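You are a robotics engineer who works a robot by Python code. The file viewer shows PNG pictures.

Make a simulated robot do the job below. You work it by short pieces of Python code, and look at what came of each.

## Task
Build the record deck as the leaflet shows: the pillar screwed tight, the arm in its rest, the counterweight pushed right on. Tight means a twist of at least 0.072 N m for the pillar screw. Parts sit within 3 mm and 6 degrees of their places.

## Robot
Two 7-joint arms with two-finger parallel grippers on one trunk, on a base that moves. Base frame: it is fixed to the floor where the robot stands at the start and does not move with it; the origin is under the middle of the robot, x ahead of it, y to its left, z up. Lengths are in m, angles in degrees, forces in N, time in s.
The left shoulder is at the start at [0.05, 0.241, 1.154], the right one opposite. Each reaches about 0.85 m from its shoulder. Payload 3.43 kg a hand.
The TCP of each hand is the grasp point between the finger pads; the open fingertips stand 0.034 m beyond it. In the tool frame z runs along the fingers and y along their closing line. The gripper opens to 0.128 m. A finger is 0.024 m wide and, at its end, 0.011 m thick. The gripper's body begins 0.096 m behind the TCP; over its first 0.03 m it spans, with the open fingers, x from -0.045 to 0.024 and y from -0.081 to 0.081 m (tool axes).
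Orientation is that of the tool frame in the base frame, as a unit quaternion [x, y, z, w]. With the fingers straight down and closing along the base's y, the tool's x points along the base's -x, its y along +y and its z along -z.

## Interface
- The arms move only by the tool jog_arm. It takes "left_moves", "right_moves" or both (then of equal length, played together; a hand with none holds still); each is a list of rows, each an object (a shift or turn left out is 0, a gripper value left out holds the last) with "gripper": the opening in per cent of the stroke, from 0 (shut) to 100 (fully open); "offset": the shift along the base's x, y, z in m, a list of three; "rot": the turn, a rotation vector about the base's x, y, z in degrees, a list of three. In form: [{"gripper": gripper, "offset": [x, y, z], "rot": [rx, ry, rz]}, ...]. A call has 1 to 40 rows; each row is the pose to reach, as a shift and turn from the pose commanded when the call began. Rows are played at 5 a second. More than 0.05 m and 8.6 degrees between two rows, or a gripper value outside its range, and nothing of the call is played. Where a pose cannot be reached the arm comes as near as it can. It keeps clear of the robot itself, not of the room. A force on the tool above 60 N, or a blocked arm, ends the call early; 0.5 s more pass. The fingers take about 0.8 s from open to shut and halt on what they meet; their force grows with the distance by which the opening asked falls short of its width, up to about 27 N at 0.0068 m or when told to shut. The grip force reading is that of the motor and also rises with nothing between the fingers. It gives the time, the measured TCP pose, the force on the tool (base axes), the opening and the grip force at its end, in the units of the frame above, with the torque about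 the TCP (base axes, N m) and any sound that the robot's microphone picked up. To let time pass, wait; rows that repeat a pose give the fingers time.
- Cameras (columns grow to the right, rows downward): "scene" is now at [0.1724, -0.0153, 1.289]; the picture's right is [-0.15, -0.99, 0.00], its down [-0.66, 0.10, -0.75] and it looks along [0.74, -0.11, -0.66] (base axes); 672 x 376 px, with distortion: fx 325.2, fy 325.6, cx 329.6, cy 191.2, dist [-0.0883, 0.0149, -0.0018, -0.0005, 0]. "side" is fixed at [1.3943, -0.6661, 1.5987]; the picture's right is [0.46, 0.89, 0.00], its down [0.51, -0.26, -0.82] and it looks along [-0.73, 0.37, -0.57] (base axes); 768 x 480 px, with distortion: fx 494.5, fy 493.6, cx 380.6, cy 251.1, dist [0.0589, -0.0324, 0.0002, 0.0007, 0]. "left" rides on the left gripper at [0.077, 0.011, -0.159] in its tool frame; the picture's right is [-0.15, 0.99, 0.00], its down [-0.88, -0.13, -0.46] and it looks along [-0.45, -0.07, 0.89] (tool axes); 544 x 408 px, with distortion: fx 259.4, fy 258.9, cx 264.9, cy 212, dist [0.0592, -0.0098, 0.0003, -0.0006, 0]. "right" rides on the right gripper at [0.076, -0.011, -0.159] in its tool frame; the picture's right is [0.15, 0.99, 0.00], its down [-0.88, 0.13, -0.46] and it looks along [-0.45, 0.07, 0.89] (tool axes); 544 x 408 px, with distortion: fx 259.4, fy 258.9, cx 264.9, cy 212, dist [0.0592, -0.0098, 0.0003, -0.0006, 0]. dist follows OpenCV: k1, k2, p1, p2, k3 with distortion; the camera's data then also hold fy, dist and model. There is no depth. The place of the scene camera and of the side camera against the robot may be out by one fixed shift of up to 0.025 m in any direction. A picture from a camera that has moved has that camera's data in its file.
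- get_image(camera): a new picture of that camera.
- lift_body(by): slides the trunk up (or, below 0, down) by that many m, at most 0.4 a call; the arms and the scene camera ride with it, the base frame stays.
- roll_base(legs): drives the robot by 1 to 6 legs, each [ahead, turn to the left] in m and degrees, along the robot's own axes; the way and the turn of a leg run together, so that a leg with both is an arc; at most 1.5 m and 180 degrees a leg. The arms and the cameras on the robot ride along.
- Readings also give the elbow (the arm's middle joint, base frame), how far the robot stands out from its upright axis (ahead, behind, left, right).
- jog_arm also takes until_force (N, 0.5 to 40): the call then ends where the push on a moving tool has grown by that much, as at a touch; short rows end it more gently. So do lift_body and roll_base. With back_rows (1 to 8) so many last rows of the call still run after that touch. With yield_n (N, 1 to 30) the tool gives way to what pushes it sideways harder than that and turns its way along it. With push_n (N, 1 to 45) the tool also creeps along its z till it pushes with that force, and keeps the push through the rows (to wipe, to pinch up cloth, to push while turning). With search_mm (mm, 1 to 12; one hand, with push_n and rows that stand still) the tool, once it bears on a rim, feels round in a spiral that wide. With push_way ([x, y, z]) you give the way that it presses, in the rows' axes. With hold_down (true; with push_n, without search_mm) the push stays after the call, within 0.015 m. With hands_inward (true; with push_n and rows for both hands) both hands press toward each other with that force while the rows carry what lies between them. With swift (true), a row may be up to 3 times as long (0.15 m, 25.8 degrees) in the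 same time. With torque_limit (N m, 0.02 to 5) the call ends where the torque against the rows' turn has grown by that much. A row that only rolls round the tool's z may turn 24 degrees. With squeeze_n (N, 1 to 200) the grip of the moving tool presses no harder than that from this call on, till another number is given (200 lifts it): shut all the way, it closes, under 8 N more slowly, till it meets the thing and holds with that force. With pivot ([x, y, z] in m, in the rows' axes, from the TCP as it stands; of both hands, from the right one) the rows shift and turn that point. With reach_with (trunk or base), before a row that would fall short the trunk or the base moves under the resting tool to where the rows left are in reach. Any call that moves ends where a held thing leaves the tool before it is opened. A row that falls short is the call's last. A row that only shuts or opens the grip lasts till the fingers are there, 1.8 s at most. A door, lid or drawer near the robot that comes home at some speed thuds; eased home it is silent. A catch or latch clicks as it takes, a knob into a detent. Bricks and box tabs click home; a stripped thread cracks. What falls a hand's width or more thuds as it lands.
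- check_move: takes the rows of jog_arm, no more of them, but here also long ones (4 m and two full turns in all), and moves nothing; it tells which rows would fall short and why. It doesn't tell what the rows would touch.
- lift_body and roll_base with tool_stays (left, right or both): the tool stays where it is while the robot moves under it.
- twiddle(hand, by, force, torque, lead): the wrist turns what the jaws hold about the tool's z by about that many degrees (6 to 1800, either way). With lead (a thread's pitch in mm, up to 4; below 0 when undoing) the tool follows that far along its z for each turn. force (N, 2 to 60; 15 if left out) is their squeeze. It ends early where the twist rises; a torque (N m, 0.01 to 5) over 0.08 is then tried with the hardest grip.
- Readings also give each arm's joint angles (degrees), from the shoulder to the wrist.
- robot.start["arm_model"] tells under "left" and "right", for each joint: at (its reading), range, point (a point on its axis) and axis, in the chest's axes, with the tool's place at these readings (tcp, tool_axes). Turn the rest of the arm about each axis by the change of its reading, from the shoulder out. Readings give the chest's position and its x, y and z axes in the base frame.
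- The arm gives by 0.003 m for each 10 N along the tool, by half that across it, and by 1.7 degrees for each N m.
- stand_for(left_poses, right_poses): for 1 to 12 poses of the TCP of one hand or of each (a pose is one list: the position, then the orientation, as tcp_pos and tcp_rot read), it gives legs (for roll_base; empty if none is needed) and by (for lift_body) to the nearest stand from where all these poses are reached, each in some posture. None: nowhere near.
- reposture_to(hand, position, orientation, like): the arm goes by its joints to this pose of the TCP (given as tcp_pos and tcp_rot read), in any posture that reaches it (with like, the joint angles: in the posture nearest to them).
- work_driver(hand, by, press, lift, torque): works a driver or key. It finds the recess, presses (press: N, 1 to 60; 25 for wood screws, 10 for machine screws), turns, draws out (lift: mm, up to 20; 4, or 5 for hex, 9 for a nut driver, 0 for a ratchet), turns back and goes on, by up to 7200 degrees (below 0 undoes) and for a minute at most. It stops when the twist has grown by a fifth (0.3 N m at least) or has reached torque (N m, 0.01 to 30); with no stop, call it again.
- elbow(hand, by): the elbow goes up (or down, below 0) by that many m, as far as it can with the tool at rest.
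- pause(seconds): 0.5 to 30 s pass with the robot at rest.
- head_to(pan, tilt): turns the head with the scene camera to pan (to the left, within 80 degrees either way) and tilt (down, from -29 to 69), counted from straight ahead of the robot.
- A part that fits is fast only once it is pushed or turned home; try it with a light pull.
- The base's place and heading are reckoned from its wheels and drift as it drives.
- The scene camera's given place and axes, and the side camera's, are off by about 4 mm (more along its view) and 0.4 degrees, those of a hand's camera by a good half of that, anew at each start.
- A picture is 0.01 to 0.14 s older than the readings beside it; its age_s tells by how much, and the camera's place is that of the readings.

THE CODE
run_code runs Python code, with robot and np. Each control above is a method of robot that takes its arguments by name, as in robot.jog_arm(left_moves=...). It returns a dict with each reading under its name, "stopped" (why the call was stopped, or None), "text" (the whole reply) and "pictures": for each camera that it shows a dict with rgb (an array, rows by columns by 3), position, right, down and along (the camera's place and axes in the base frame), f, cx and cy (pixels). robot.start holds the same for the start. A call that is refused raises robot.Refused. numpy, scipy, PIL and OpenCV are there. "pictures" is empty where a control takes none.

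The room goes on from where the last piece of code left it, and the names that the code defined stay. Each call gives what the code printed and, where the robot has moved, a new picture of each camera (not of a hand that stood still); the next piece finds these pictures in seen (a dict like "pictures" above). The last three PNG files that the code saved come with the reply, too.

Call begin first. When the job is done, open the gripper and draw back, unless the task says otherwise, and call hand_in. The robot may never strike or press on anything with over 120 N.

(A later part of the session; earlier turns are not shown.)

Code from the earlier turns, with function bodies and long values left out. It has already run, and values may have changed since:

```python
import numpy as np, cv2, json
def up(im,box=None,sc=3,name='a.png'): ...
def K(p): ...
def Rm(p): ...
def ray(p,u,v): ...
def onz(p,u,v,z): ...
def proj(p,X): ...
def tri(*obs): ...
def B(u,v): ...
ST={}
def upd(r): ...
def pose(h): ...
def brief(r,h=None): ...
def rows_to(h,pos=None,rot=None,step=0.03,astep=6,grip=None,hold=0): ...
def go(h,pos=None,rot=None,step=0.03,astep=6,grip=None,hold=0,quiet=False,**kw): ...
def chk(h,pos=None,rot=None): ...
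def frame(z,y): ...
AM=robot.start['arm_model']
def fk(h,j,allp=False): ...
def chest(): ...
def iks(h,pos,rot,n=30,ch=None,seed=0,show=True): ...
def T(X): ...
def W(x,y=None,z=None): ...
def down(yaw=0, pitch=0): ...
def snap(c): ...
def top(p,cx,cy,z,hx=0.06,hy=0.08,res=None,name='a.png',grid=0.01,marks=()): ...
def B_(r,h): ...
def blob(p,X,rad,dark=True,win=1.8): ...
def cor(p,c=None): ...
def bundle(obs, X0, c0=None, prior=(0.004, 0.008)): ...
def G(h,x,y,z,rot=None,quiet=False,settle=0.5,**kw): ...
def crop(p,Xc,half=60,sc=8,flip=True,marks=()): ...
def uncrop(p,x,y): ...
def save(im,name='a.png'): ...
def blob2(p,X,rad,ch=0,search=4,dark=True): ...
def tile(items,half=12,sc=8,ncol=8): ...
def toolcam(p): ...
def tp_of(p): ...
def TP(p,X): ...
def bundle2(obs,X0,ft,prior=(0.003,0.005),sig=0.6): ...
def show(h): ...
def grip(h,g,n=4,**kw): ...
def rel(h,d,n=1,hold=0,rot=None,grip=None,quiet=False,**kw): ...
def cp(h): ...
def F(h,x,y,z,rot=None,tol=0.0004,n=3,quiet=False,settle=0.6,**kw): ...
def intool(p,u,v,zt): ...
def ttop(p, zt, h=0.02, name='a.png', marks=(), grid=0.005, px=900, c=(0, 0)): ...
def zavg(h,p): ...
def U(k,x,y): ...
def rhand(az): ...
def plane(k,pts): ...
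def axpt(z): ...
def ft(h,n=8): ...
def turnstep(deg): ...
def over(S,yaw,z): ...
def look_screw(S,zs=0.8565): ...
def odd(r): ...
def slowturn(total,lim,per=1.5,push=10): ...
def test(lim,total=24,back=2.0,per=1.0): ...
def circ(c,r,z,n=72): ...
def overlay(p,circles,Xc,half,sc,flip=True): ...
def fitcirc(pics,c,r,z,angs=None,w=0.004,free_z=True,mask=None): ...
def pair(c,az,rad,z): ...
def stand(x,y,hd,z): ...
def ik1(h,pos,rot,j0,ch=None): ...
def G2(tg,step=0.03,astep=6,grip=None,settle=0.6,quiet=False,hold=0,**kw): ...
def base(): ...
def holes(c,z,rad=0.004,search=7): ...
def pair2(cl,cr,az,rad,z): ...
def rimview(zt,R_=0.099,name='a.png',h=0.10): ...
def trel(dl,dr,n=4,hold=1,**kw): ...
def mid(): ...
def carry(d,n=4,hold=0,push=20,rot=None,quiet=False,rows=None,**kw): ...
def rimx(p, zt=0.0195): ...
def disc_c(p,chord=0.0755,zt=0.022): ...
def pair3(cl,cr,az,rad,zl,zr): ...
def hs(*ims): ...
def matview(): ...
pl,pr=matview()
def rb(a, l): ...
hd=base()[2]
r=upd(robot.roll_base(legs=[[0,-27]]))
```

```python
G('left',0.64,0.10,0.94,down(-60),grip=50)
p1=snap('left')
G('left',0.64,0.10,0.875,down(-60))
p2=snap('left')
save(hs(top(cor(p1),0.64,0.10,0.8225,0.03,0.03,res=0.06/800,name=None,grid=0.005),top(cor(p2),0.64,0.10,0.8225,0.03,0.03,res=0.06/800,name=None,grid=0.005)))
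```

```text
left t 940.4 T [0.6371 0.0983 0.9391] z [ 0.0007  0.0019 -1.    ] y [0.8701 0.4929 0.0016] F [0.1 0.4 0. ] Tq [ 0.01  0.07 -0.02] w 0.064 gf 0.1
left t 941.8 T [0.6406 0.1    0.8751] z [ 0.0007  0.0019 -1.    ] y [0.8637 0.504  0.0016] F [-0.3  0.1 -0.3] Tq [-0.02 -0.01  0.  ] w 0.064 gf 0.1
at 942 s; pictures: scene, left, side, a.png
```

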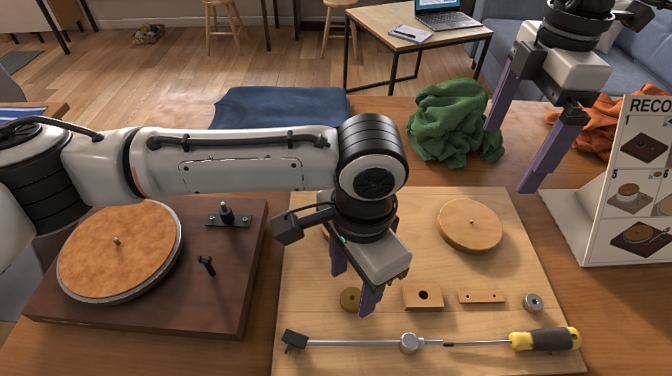

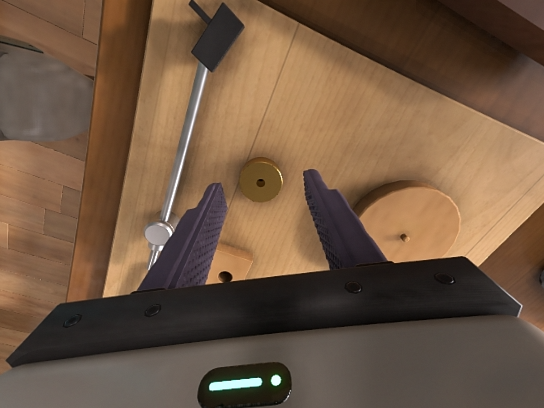

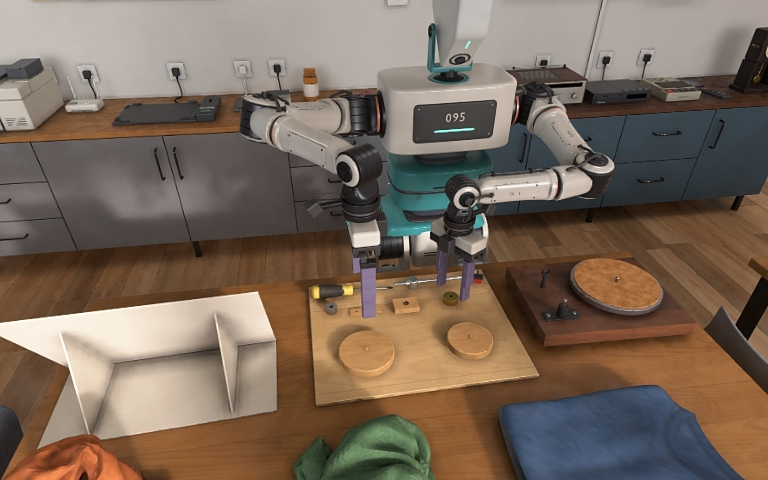

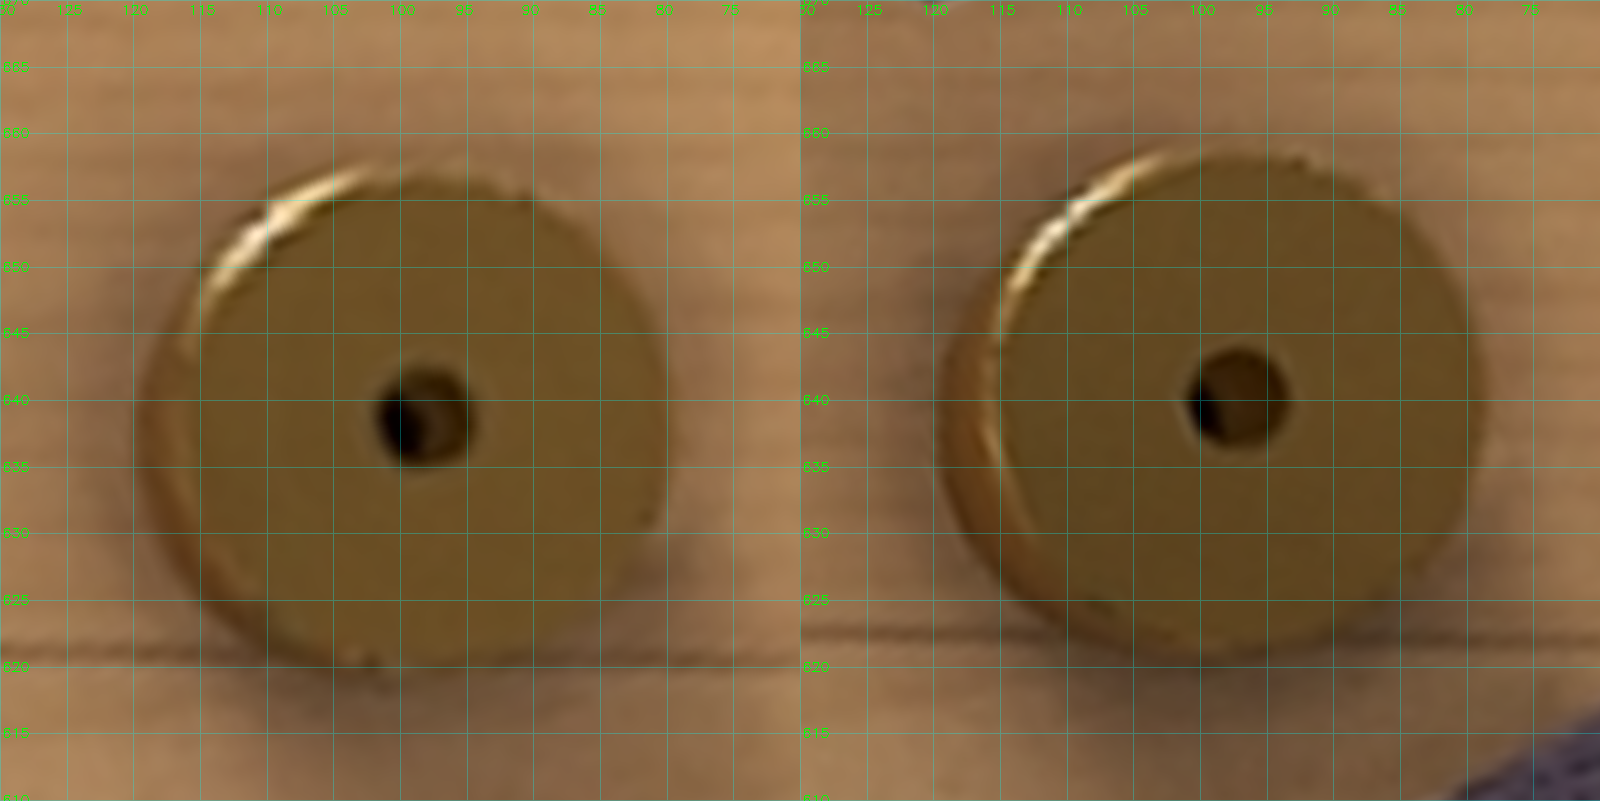

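```python
G('left',0.6398,0.0975,0.846,down(-60),step=0.008,until_force=3)
p=snap('left');A=ttop(p,0.0225,h=0.04,name=None)
grip('left',0,n=7,squeeze_n=15)
p=snap('left');Bm=ttop(p,0.0225,h=0.04,name=None);save(hs(A,Bm))
```

```text
left t 943.9 T [0.6423 0.097  0.8467] z [ 0.0007  0.0019 -1.    ] y [0.8637 0.504  0.0016] F [ 0.   0.9 -0.6] Tq [ 0.01  0.   -0.02] w 0.064 gf 0.0
left t 946.6 T [0.6422 0.0974 0.8468] z [-0.001  -0.0082 -1.    ] y [ 0.8651  0.5016 -0.005 ] F [ 1.1 -0.3  0.8] Tq [-0.02 -0.01  0.  ] w 0.0376 gf 13.2
  > left joints allow a turn about the tool's z of: [200.0, -160.0]
at 947 s; pictures: scene, left, side, a.png
```

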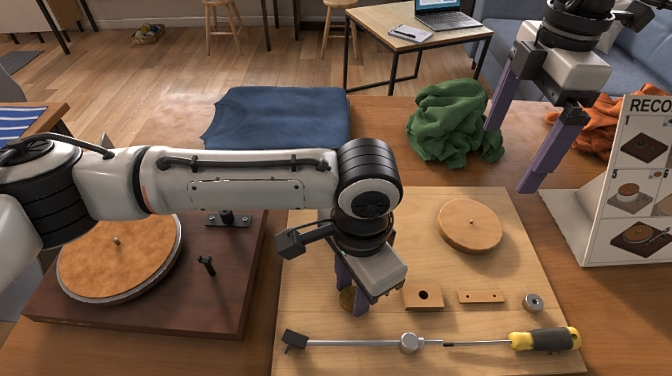

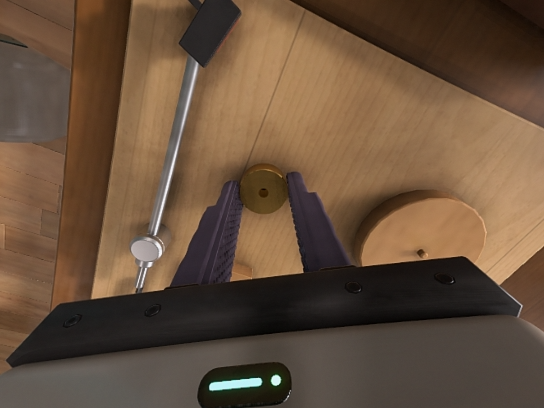

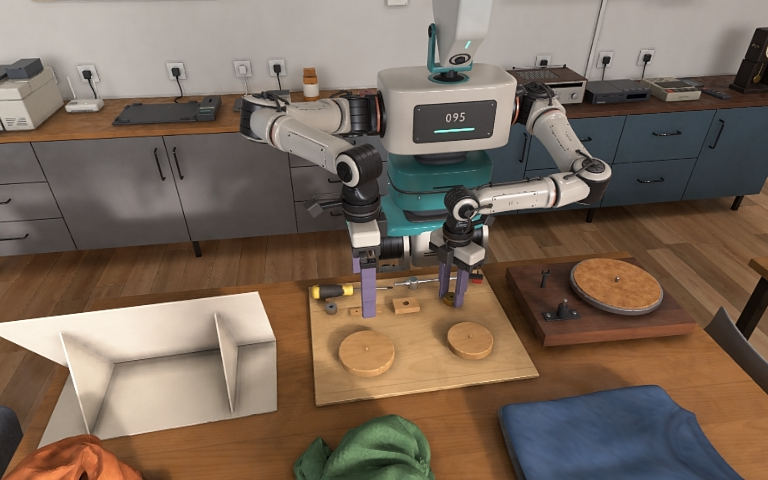

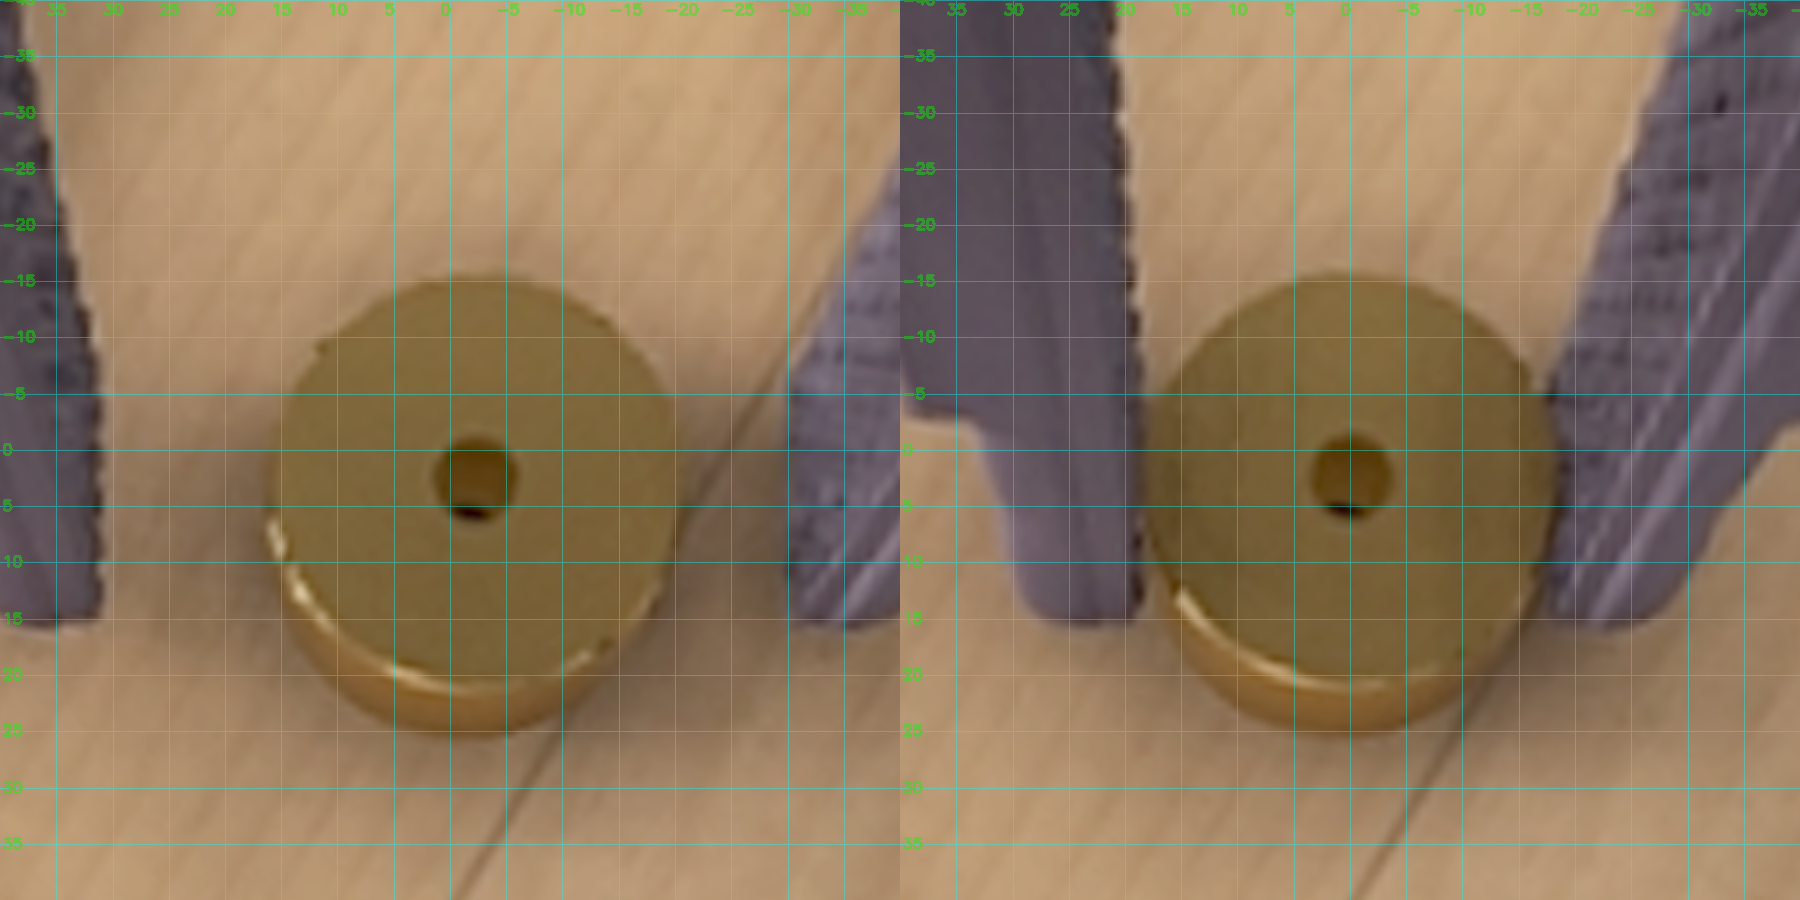

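```python
rel('left',(0,0,0.03),n=4,hold=1)
G('left',0.66,0.16,0.97,down(-60),quiet=True)
G('left',0.705+0.02,0.476-0.035,0.96,down(-60),quiet=True)
G('left',0.705+0.02,0.476-0.035,0.935,down(-60))
p=snap('left');A=ttop(p,0.0225,h=0.04,name=None,c=(0.02,0))
Bm=top(cor(p),0.705,0.476,0.8695,0.11,0.11,res=0.22/900,name=None,grid=0.02);save(hs(A,Bm))
```

```text
left t 947.7 T [0.6427 0.0977 0.8762] z [-0.0003 -0.0063 -1.    ] y [ 0.8637  0.504  -0.0034] F [-1.  -0.1 -0.7] Tq [0.   0.   0.02] w 0.0376 gf 13.5
  > left joints allow a turn about the tool's z of: [200.0, -150.0]
left t 953.7 T [0.7259 0.4428 0.9371] z [ 0.  0. -1.] y [0.8651 0.5016 0.    ] F [-0.2  0.2 -1.4] Tq [-0.01  0.02  0.01] w 0.0376 gf 13.4
at 954 s; pictures: scene, left, side, a.png
```

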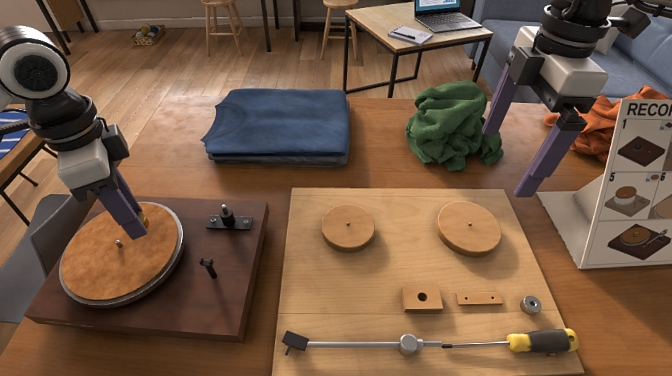

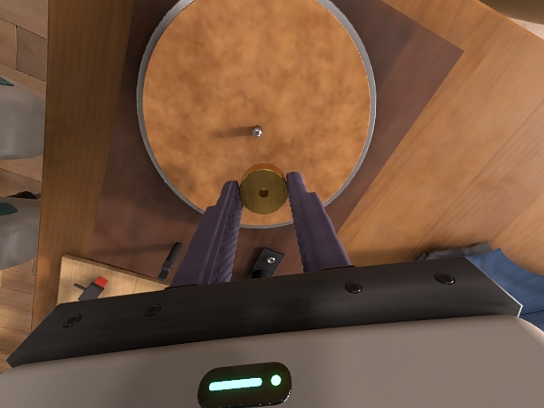

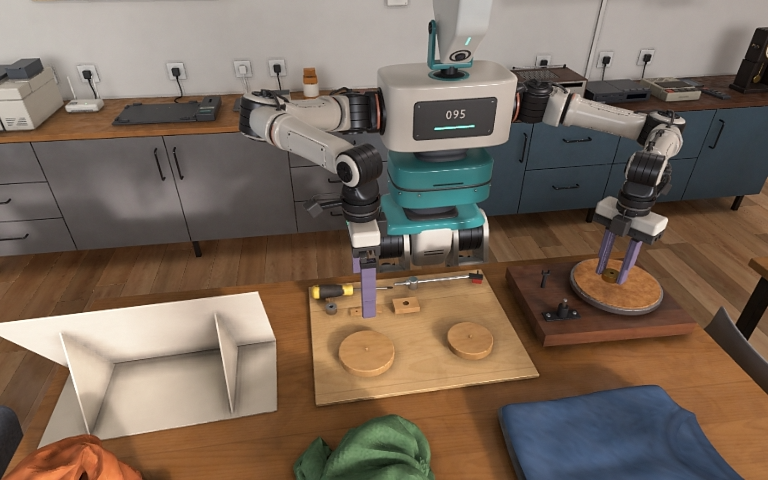

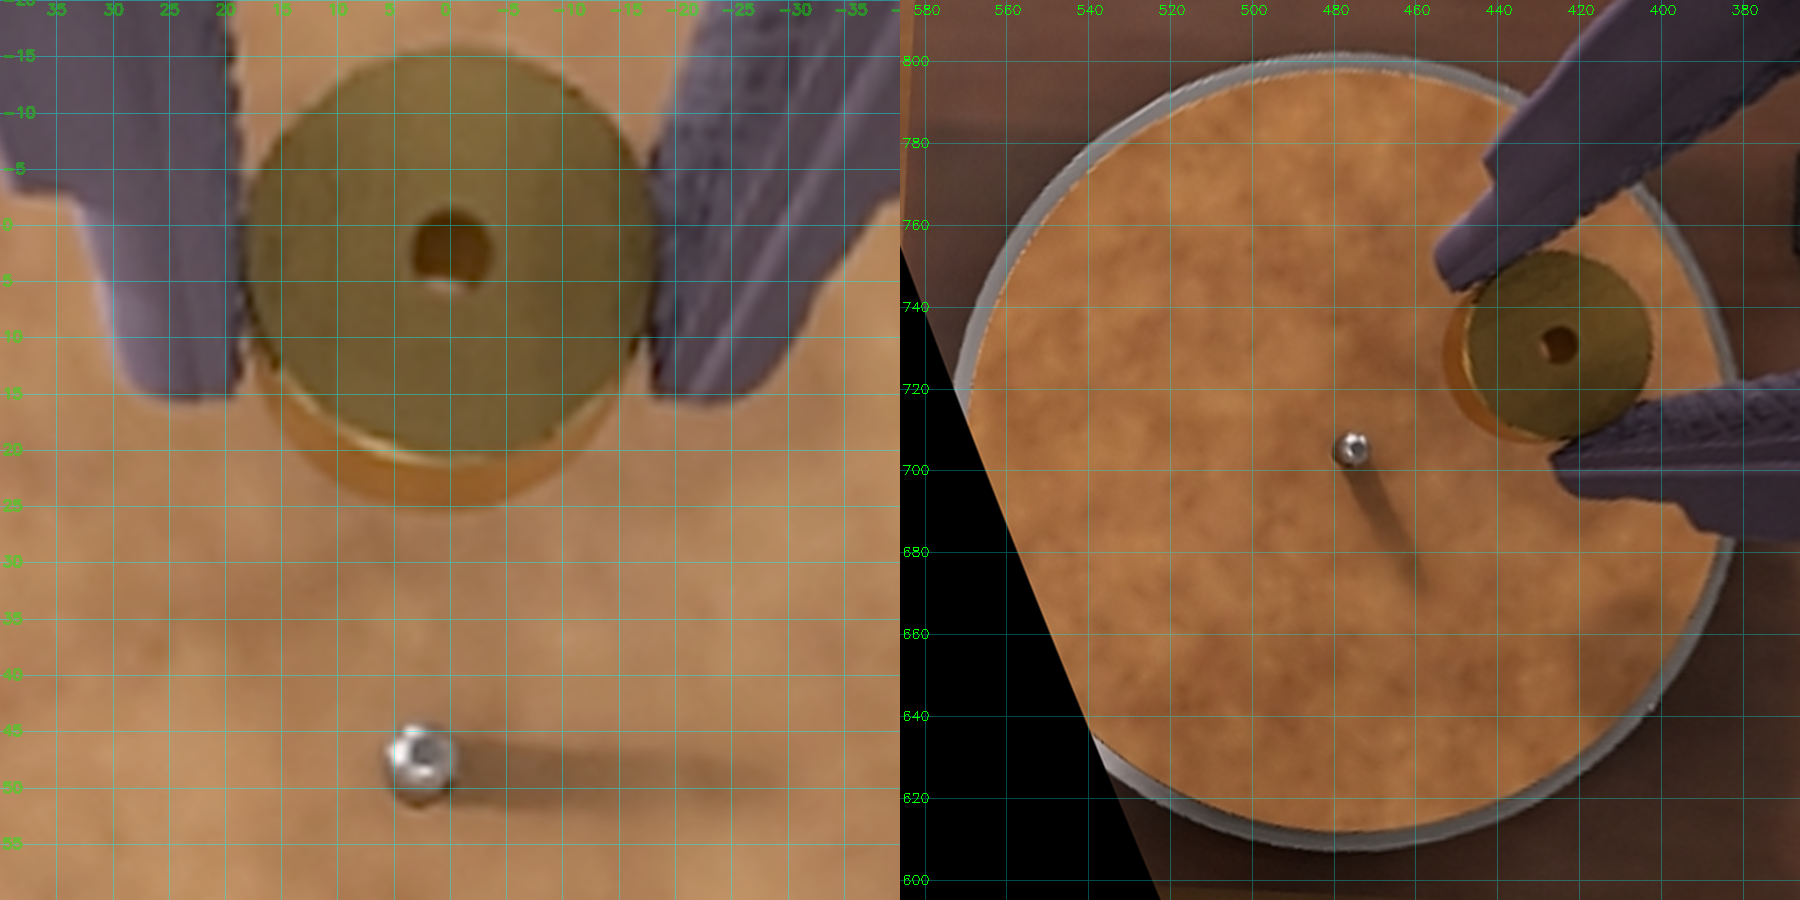

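```python
a_,b_=tp_of(p);hb=T(a_+b_.apply([0.0015,-0.0001,0.0387]));print(hb)
d=np.array([0.7049,0.4763,0.886])-hb
rel('left',d,n=8,hold=3)
p=snap('left');a_,b_=tp_of(p);hb=T(a_+b_.apply([0.0015,-0.0001,0.0387]));print(hb)
Bm=top(cor(p),0.705,0.476,0.8695,0.11,0.11,res=0.22/1000,name='a.png',grid=0.01)
x=fitcirc([p],(0.705,0.476),0.093,0.8695,free_z=False,w=0.0025)
```

```text
[0.7244 0.4419 0.8985]
left t 955.9 T [0.7054 0.4756 0.9247] z [ 0.  0. -1.] y [0.8651 0.5016 0.    ] F [-0.3 -0.6 -2. ] Tq [-0.01 -0.    0.03] w 0.0376 gf 13.4
  > left joints allow a turn about the tool's z of: [150.0, -190.0]
[0.7042 0.4759 0.8872]
n 58 fit [0.7039 0.4773 0.0934 0.8695] mad 0.0003
at 956 s; pictures: scene, left, side, a.png
```

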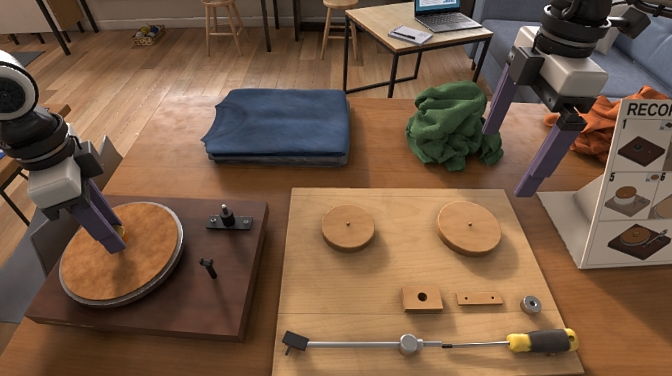

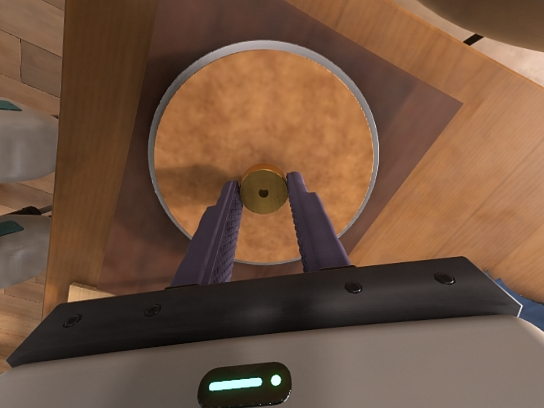

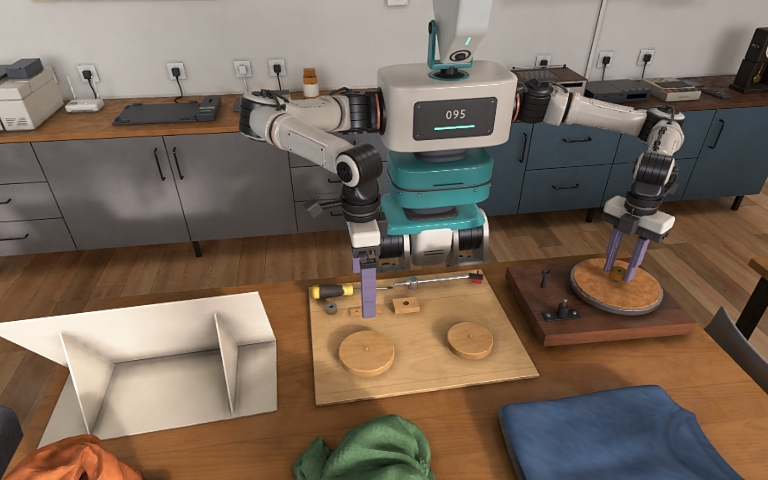

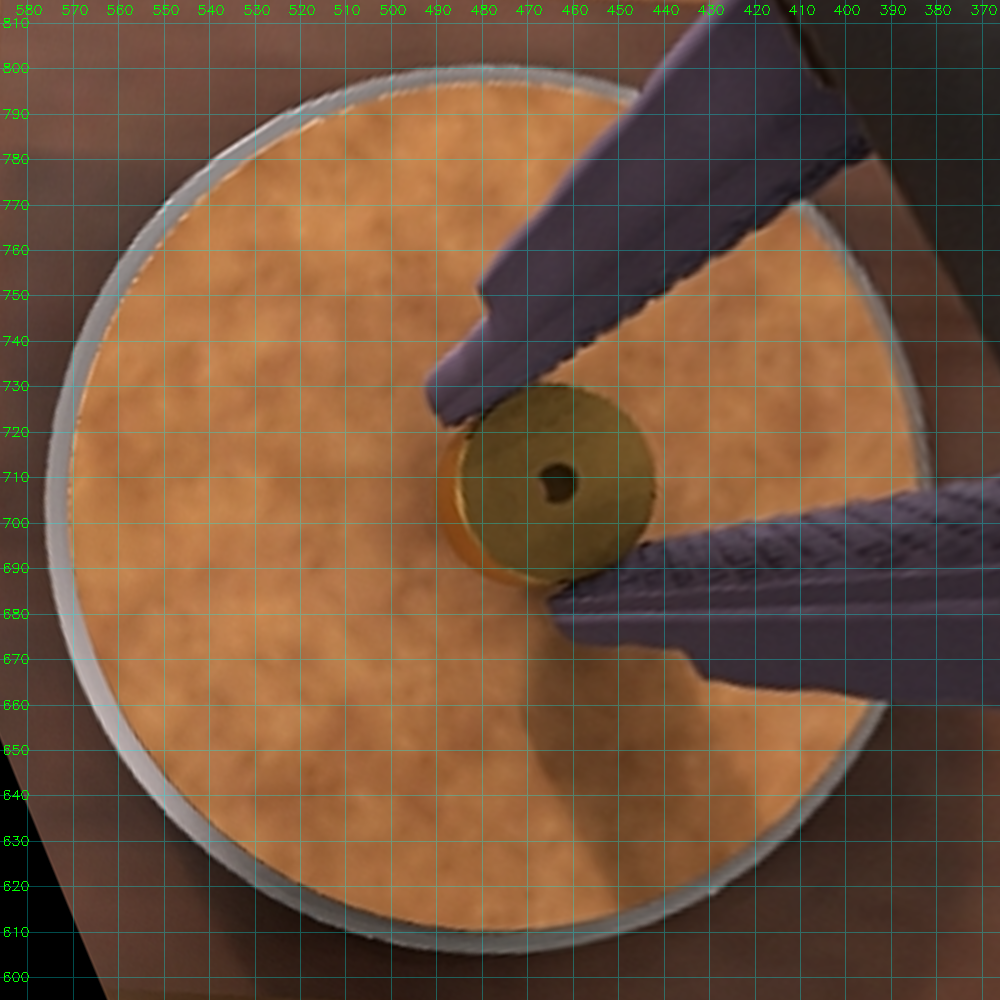

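```python
rel('left',(-0.0004,0.0012,-0.002),n=2,hold=2,quiet=True)
rel('left',(0,0,-0.019),n=19,hold=1,until_force=3)
p=snap('left');A=ttop(p,0.0225,h=0.04,name='a.png',c=(0.01,0));print(ft('left',3))
```

```text
left t 959.4 T [0.706  0.4752 0.9151] z [ 0.0007  0.0019 -1.    ] y [0.8651 0.5016 0.0016] F [ 3.  -0.4 -2.4] Tq [-0.02 -0.08 -0.03] w 0.0376 gf 13.6
STOPPED stopped in row 10 (left hand): the force on the tool changed by as much as was asked; the commanded pose now lies on the row's line, as far along as the tool got
  > left joints allow a turn about the tool's z of: [150.0, -190.0]
  > stopped in row 10 (left hand): the force on the tool changed by as much as was asked; the commanded pose now lies on the row's line, as far along as the tool got
(array([ 4.4028, -0.3045, -2.3   ]), array([-0.0302, -0.1462, -0.02  ]))
at 961 s; pictures: scene, left, side, a.png
```

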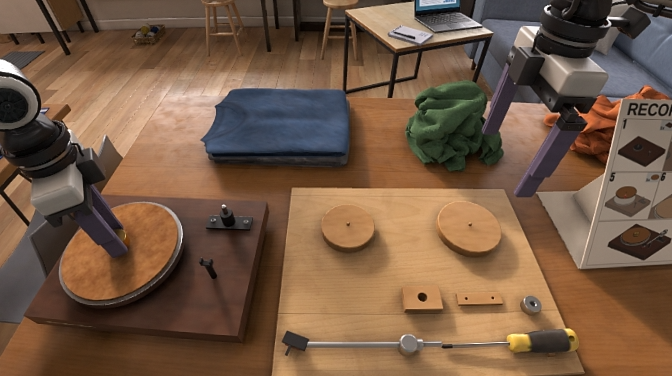

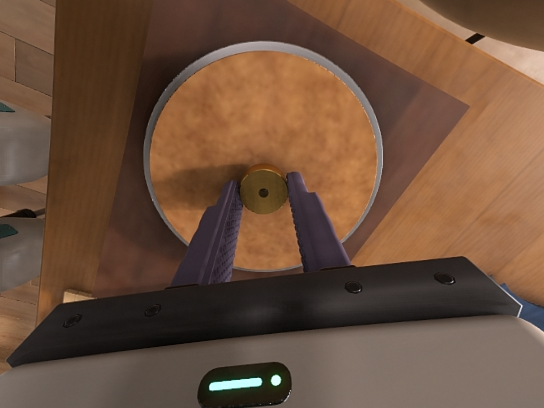

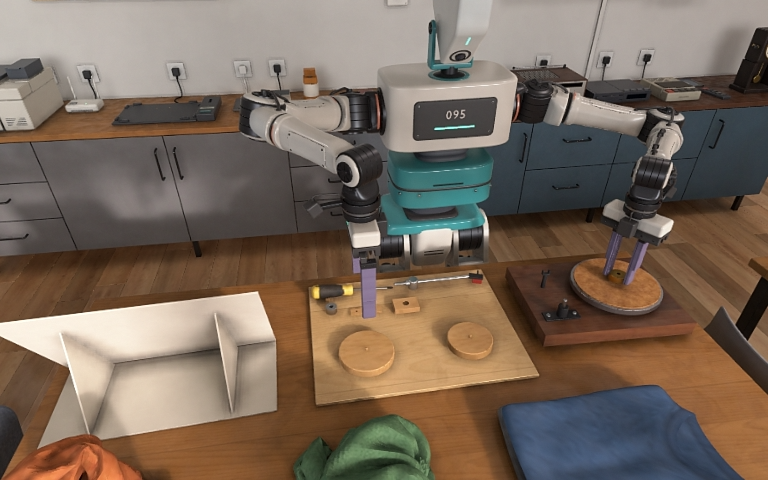

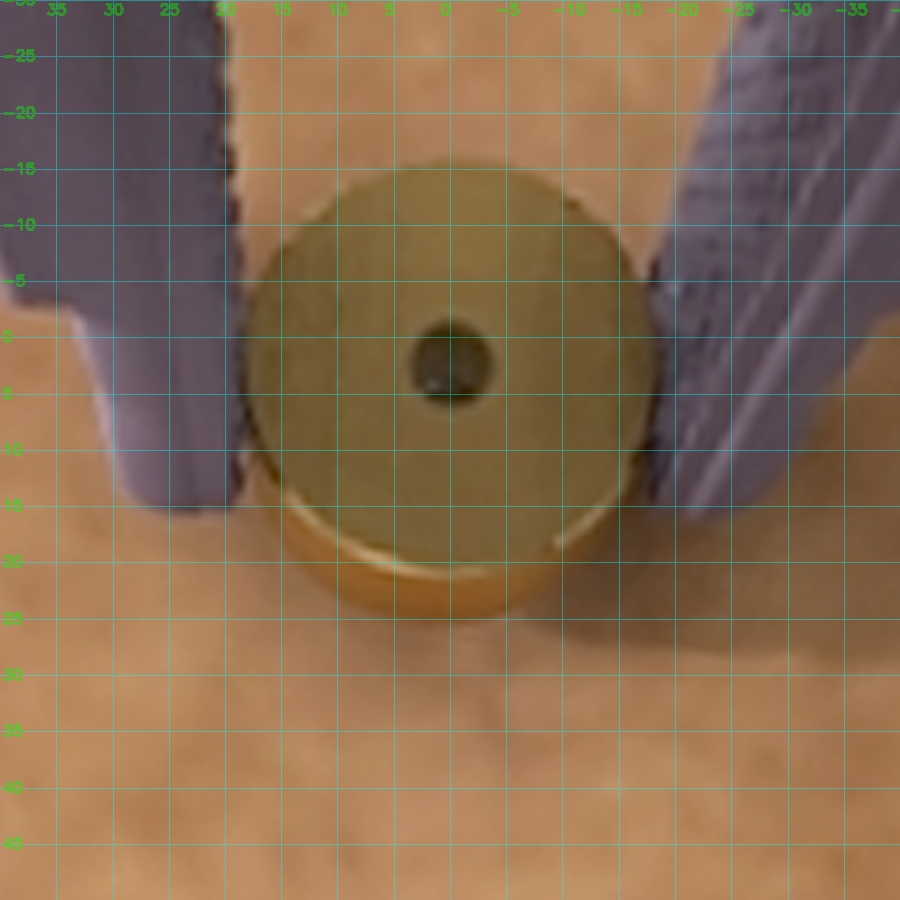

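```python
rel('left',(0.0011,0,0),n=2,hold=2)
rel('left',(0,0,-0.011),n=11,hold=1,until_force=3.5)
print(ft('left',3))
p=snap('left');A=ttop(p,0.0225,h=0.04,name='a.png',c=(0.01,0))
```

```text
left t 961.7 T [0.706  0.4752 0.9152] z [ 0.0052  0.0023 -1.    ] y [0.8651 0.5016 0.0056] F [ 3.  -0.2 -2.3] Tq [-0.03 -0.14  0.01] w 0.0376 gf 13.3
  > left joints allow a turn about the tool's z of: [150.0, -190.0]
left t 964.0 T [0.7051 0.477  0.9096] z [ 0.0007  0.0019 -1.    ] y [0.8651 0.5016 0.0016] F [ 0.2 -0.3 -0.2] Tq [-0.04  0.02  0.  ] w 0.0376 gf 13.0
STOPPED stopped in row 9 (left hand): the force on the tool changed by as much as was asked; the commanded pose now lies on the row's line, as far along as the tool got
  > left joints allow a turn about the tool's z of: [150.0, -190.0]
  > stopped in row 9 (left hand): the force on the tool changed by as much as was asked; the commanded pose now lies on the row's line, as far along as the tool got
(array([ 0.1516, -1.4565, -0.2333]), array([-0.0876, -0.0106,  0.0067]))
at 966 s; pictures: scene, left, side, a.png
```

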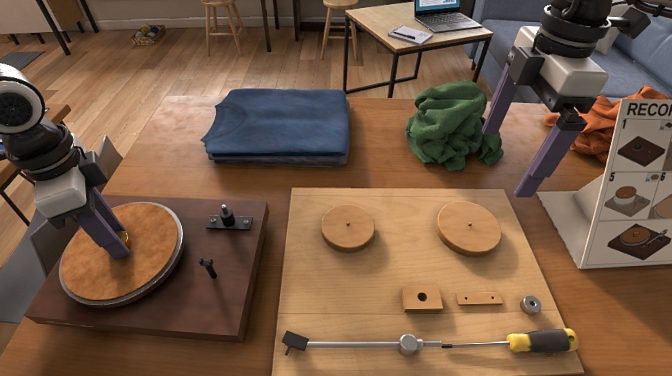

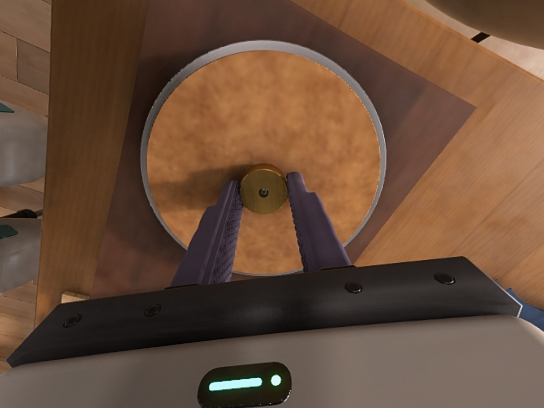

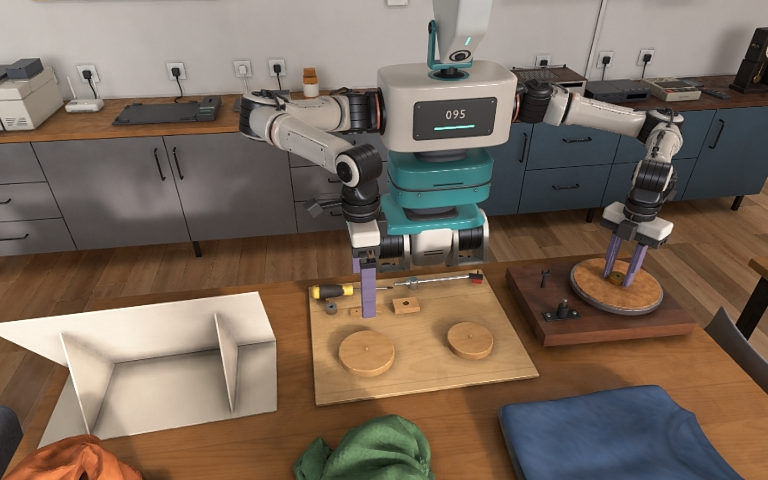

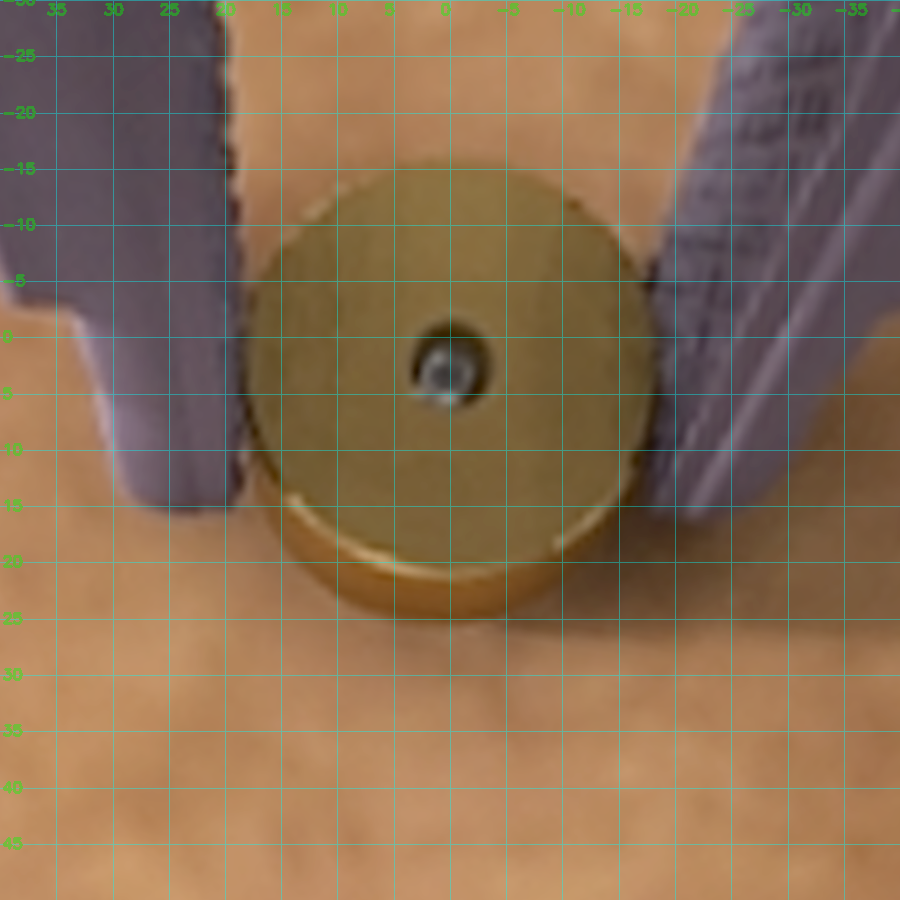

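```python
rel('left',(0,0,-0.0025),n=4,hold=2,until_force=4)
print(ft('left',2))
grip('left',45,n=4)
rel('left',(0,0,0.07),n=6,hold=2)
p=snap('left');top(cor(p),0.705,0.476,0.884,0.04,0.04,res=0.08/900,name='a.png',grid=0.01)
```

```text
left t 966.9 T [0.7054 0.4772 0.9095] z [ 0.0014  0.0037 -1.    ] y [0.8651 0.5016 0.0031] F [0.1 0.4 0.3] Tq [-0.02  0.    0.01] w 0.0376 gf 13.2
STOPPED stopped in row 4 (left hand): the force on the tool changed by as much as was asked; the commanded pose now lies on the row's line, as far along as the tool got
  > left joints allow a turn about the tool's z of: [150.0, -190.0]
  > stopped in row 4 (left hand): the force on the tool changed by as much as was asked; the commanded pose now lies on the row's line, as far along as the tool got
(array([ 0.1868, -0.2552, -0.15  ]), array([-0.0172,  0.0208, -0.015 ]))
left t 969.2 T [0.7036 0.4764 0.9089] z [-0.0011  0.0026 -1.    ] y [0.8651 0.5016 0.0003] F [-0.3  0.   0.2] Tq [0.02 0.02 0.01] w 0.0576 gf 0.1
  > left joints allow a turn about the tool's z of: [150.0, -190.0]
left t 971.0 T [0.7058 0.477  0.9801] z [ 0.0014  0.0037 -1.    ] y [0.8651 0.5016 0.0031] F [-0.2 -0.5 -0.3] Tq [ 0.04 -0.03 -0.02] w 0.0576 gf 0.0
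  > left joints allow a turn about the tool's z of: [150.0, -190.0]
at 971 s; pictures: scene, left, side, a.png
```

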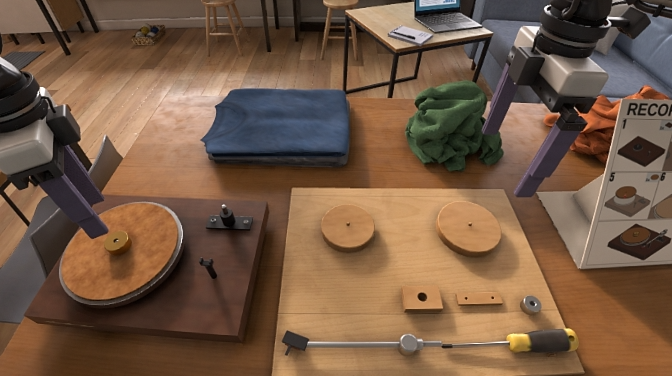

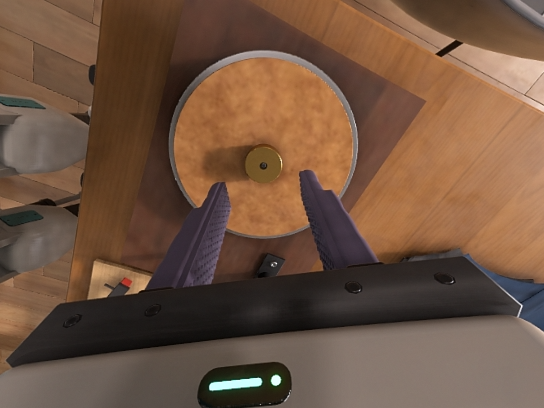

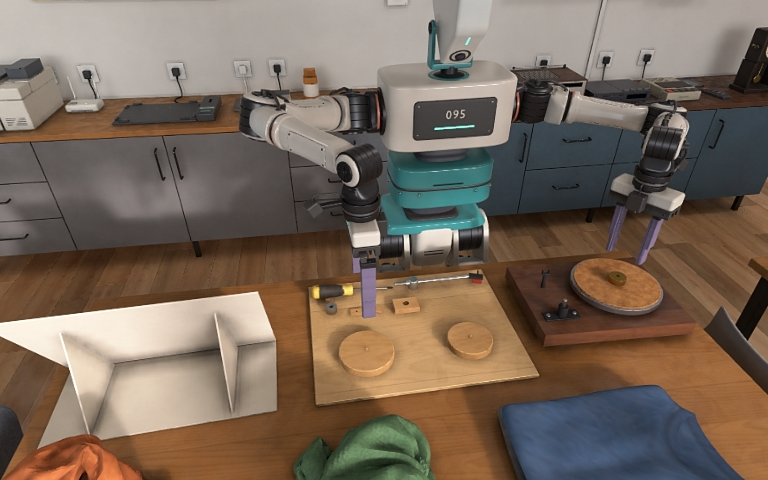

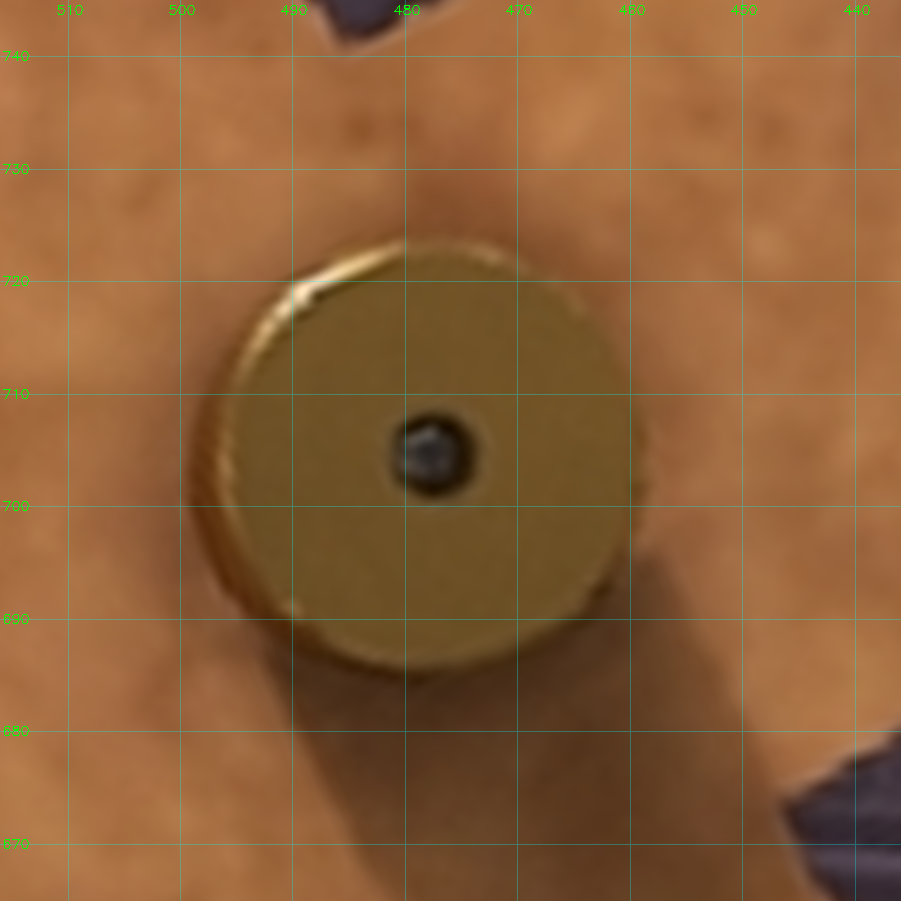

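```python
S={}
G('left',0.72,0.36,0.965,down(-85),grip=70);S['a']=snap('left')
G('left',0.74,0.33,0.965,down(-40),quiet=True)
G('left',0.772,0.313,0.955,down(-2));S['b']=snap('left')
G('left',0.70,0.313,0.955,down(-2));S['c']=snap('left')
ims=[crop(S[k],W(0.665,0.318,0.875),40,7) for k in 'abc'];save(hs(*ims),'a.png')
ims=[crop(S[k],W(0.771,0.313,0.875),40,7) for k in 'abc'];save(hs(*ims),'b.png')
```

```text
left t 973.0 T [0.7209 0.356  0.9639] z [-0.0022 -0.0033 -1.    ] y [ 0.9963  0.0861 -0.0025] F [-1.1 -0.7  0.5] Tq [0.01 0.   0.01] w 0.0898 gf 0.1
left t 977.7 T [0.7719 0.3126 0.9551] z [-0.0059 -0.0008 -1.    ] y [ 0.0357  0.9994 -0.001 ] F [-0.2 -0.1 -0.9] Tq [-0.03 -0.01  0.  ] w 0.0898 gf 0.1
left t 979.3 T [0.6988 0.3159 0.9559] z [ 0.0017  0.0023 -1.    ] y [0.0377 0.9993 0.0023] F [-0.3 -0.7  0. ] Tq [ 0.01 -0.04  0.  ] w 0.0898 gf 0.1
at 979 s; pictures: scene, left, side, a.png, b.png
```

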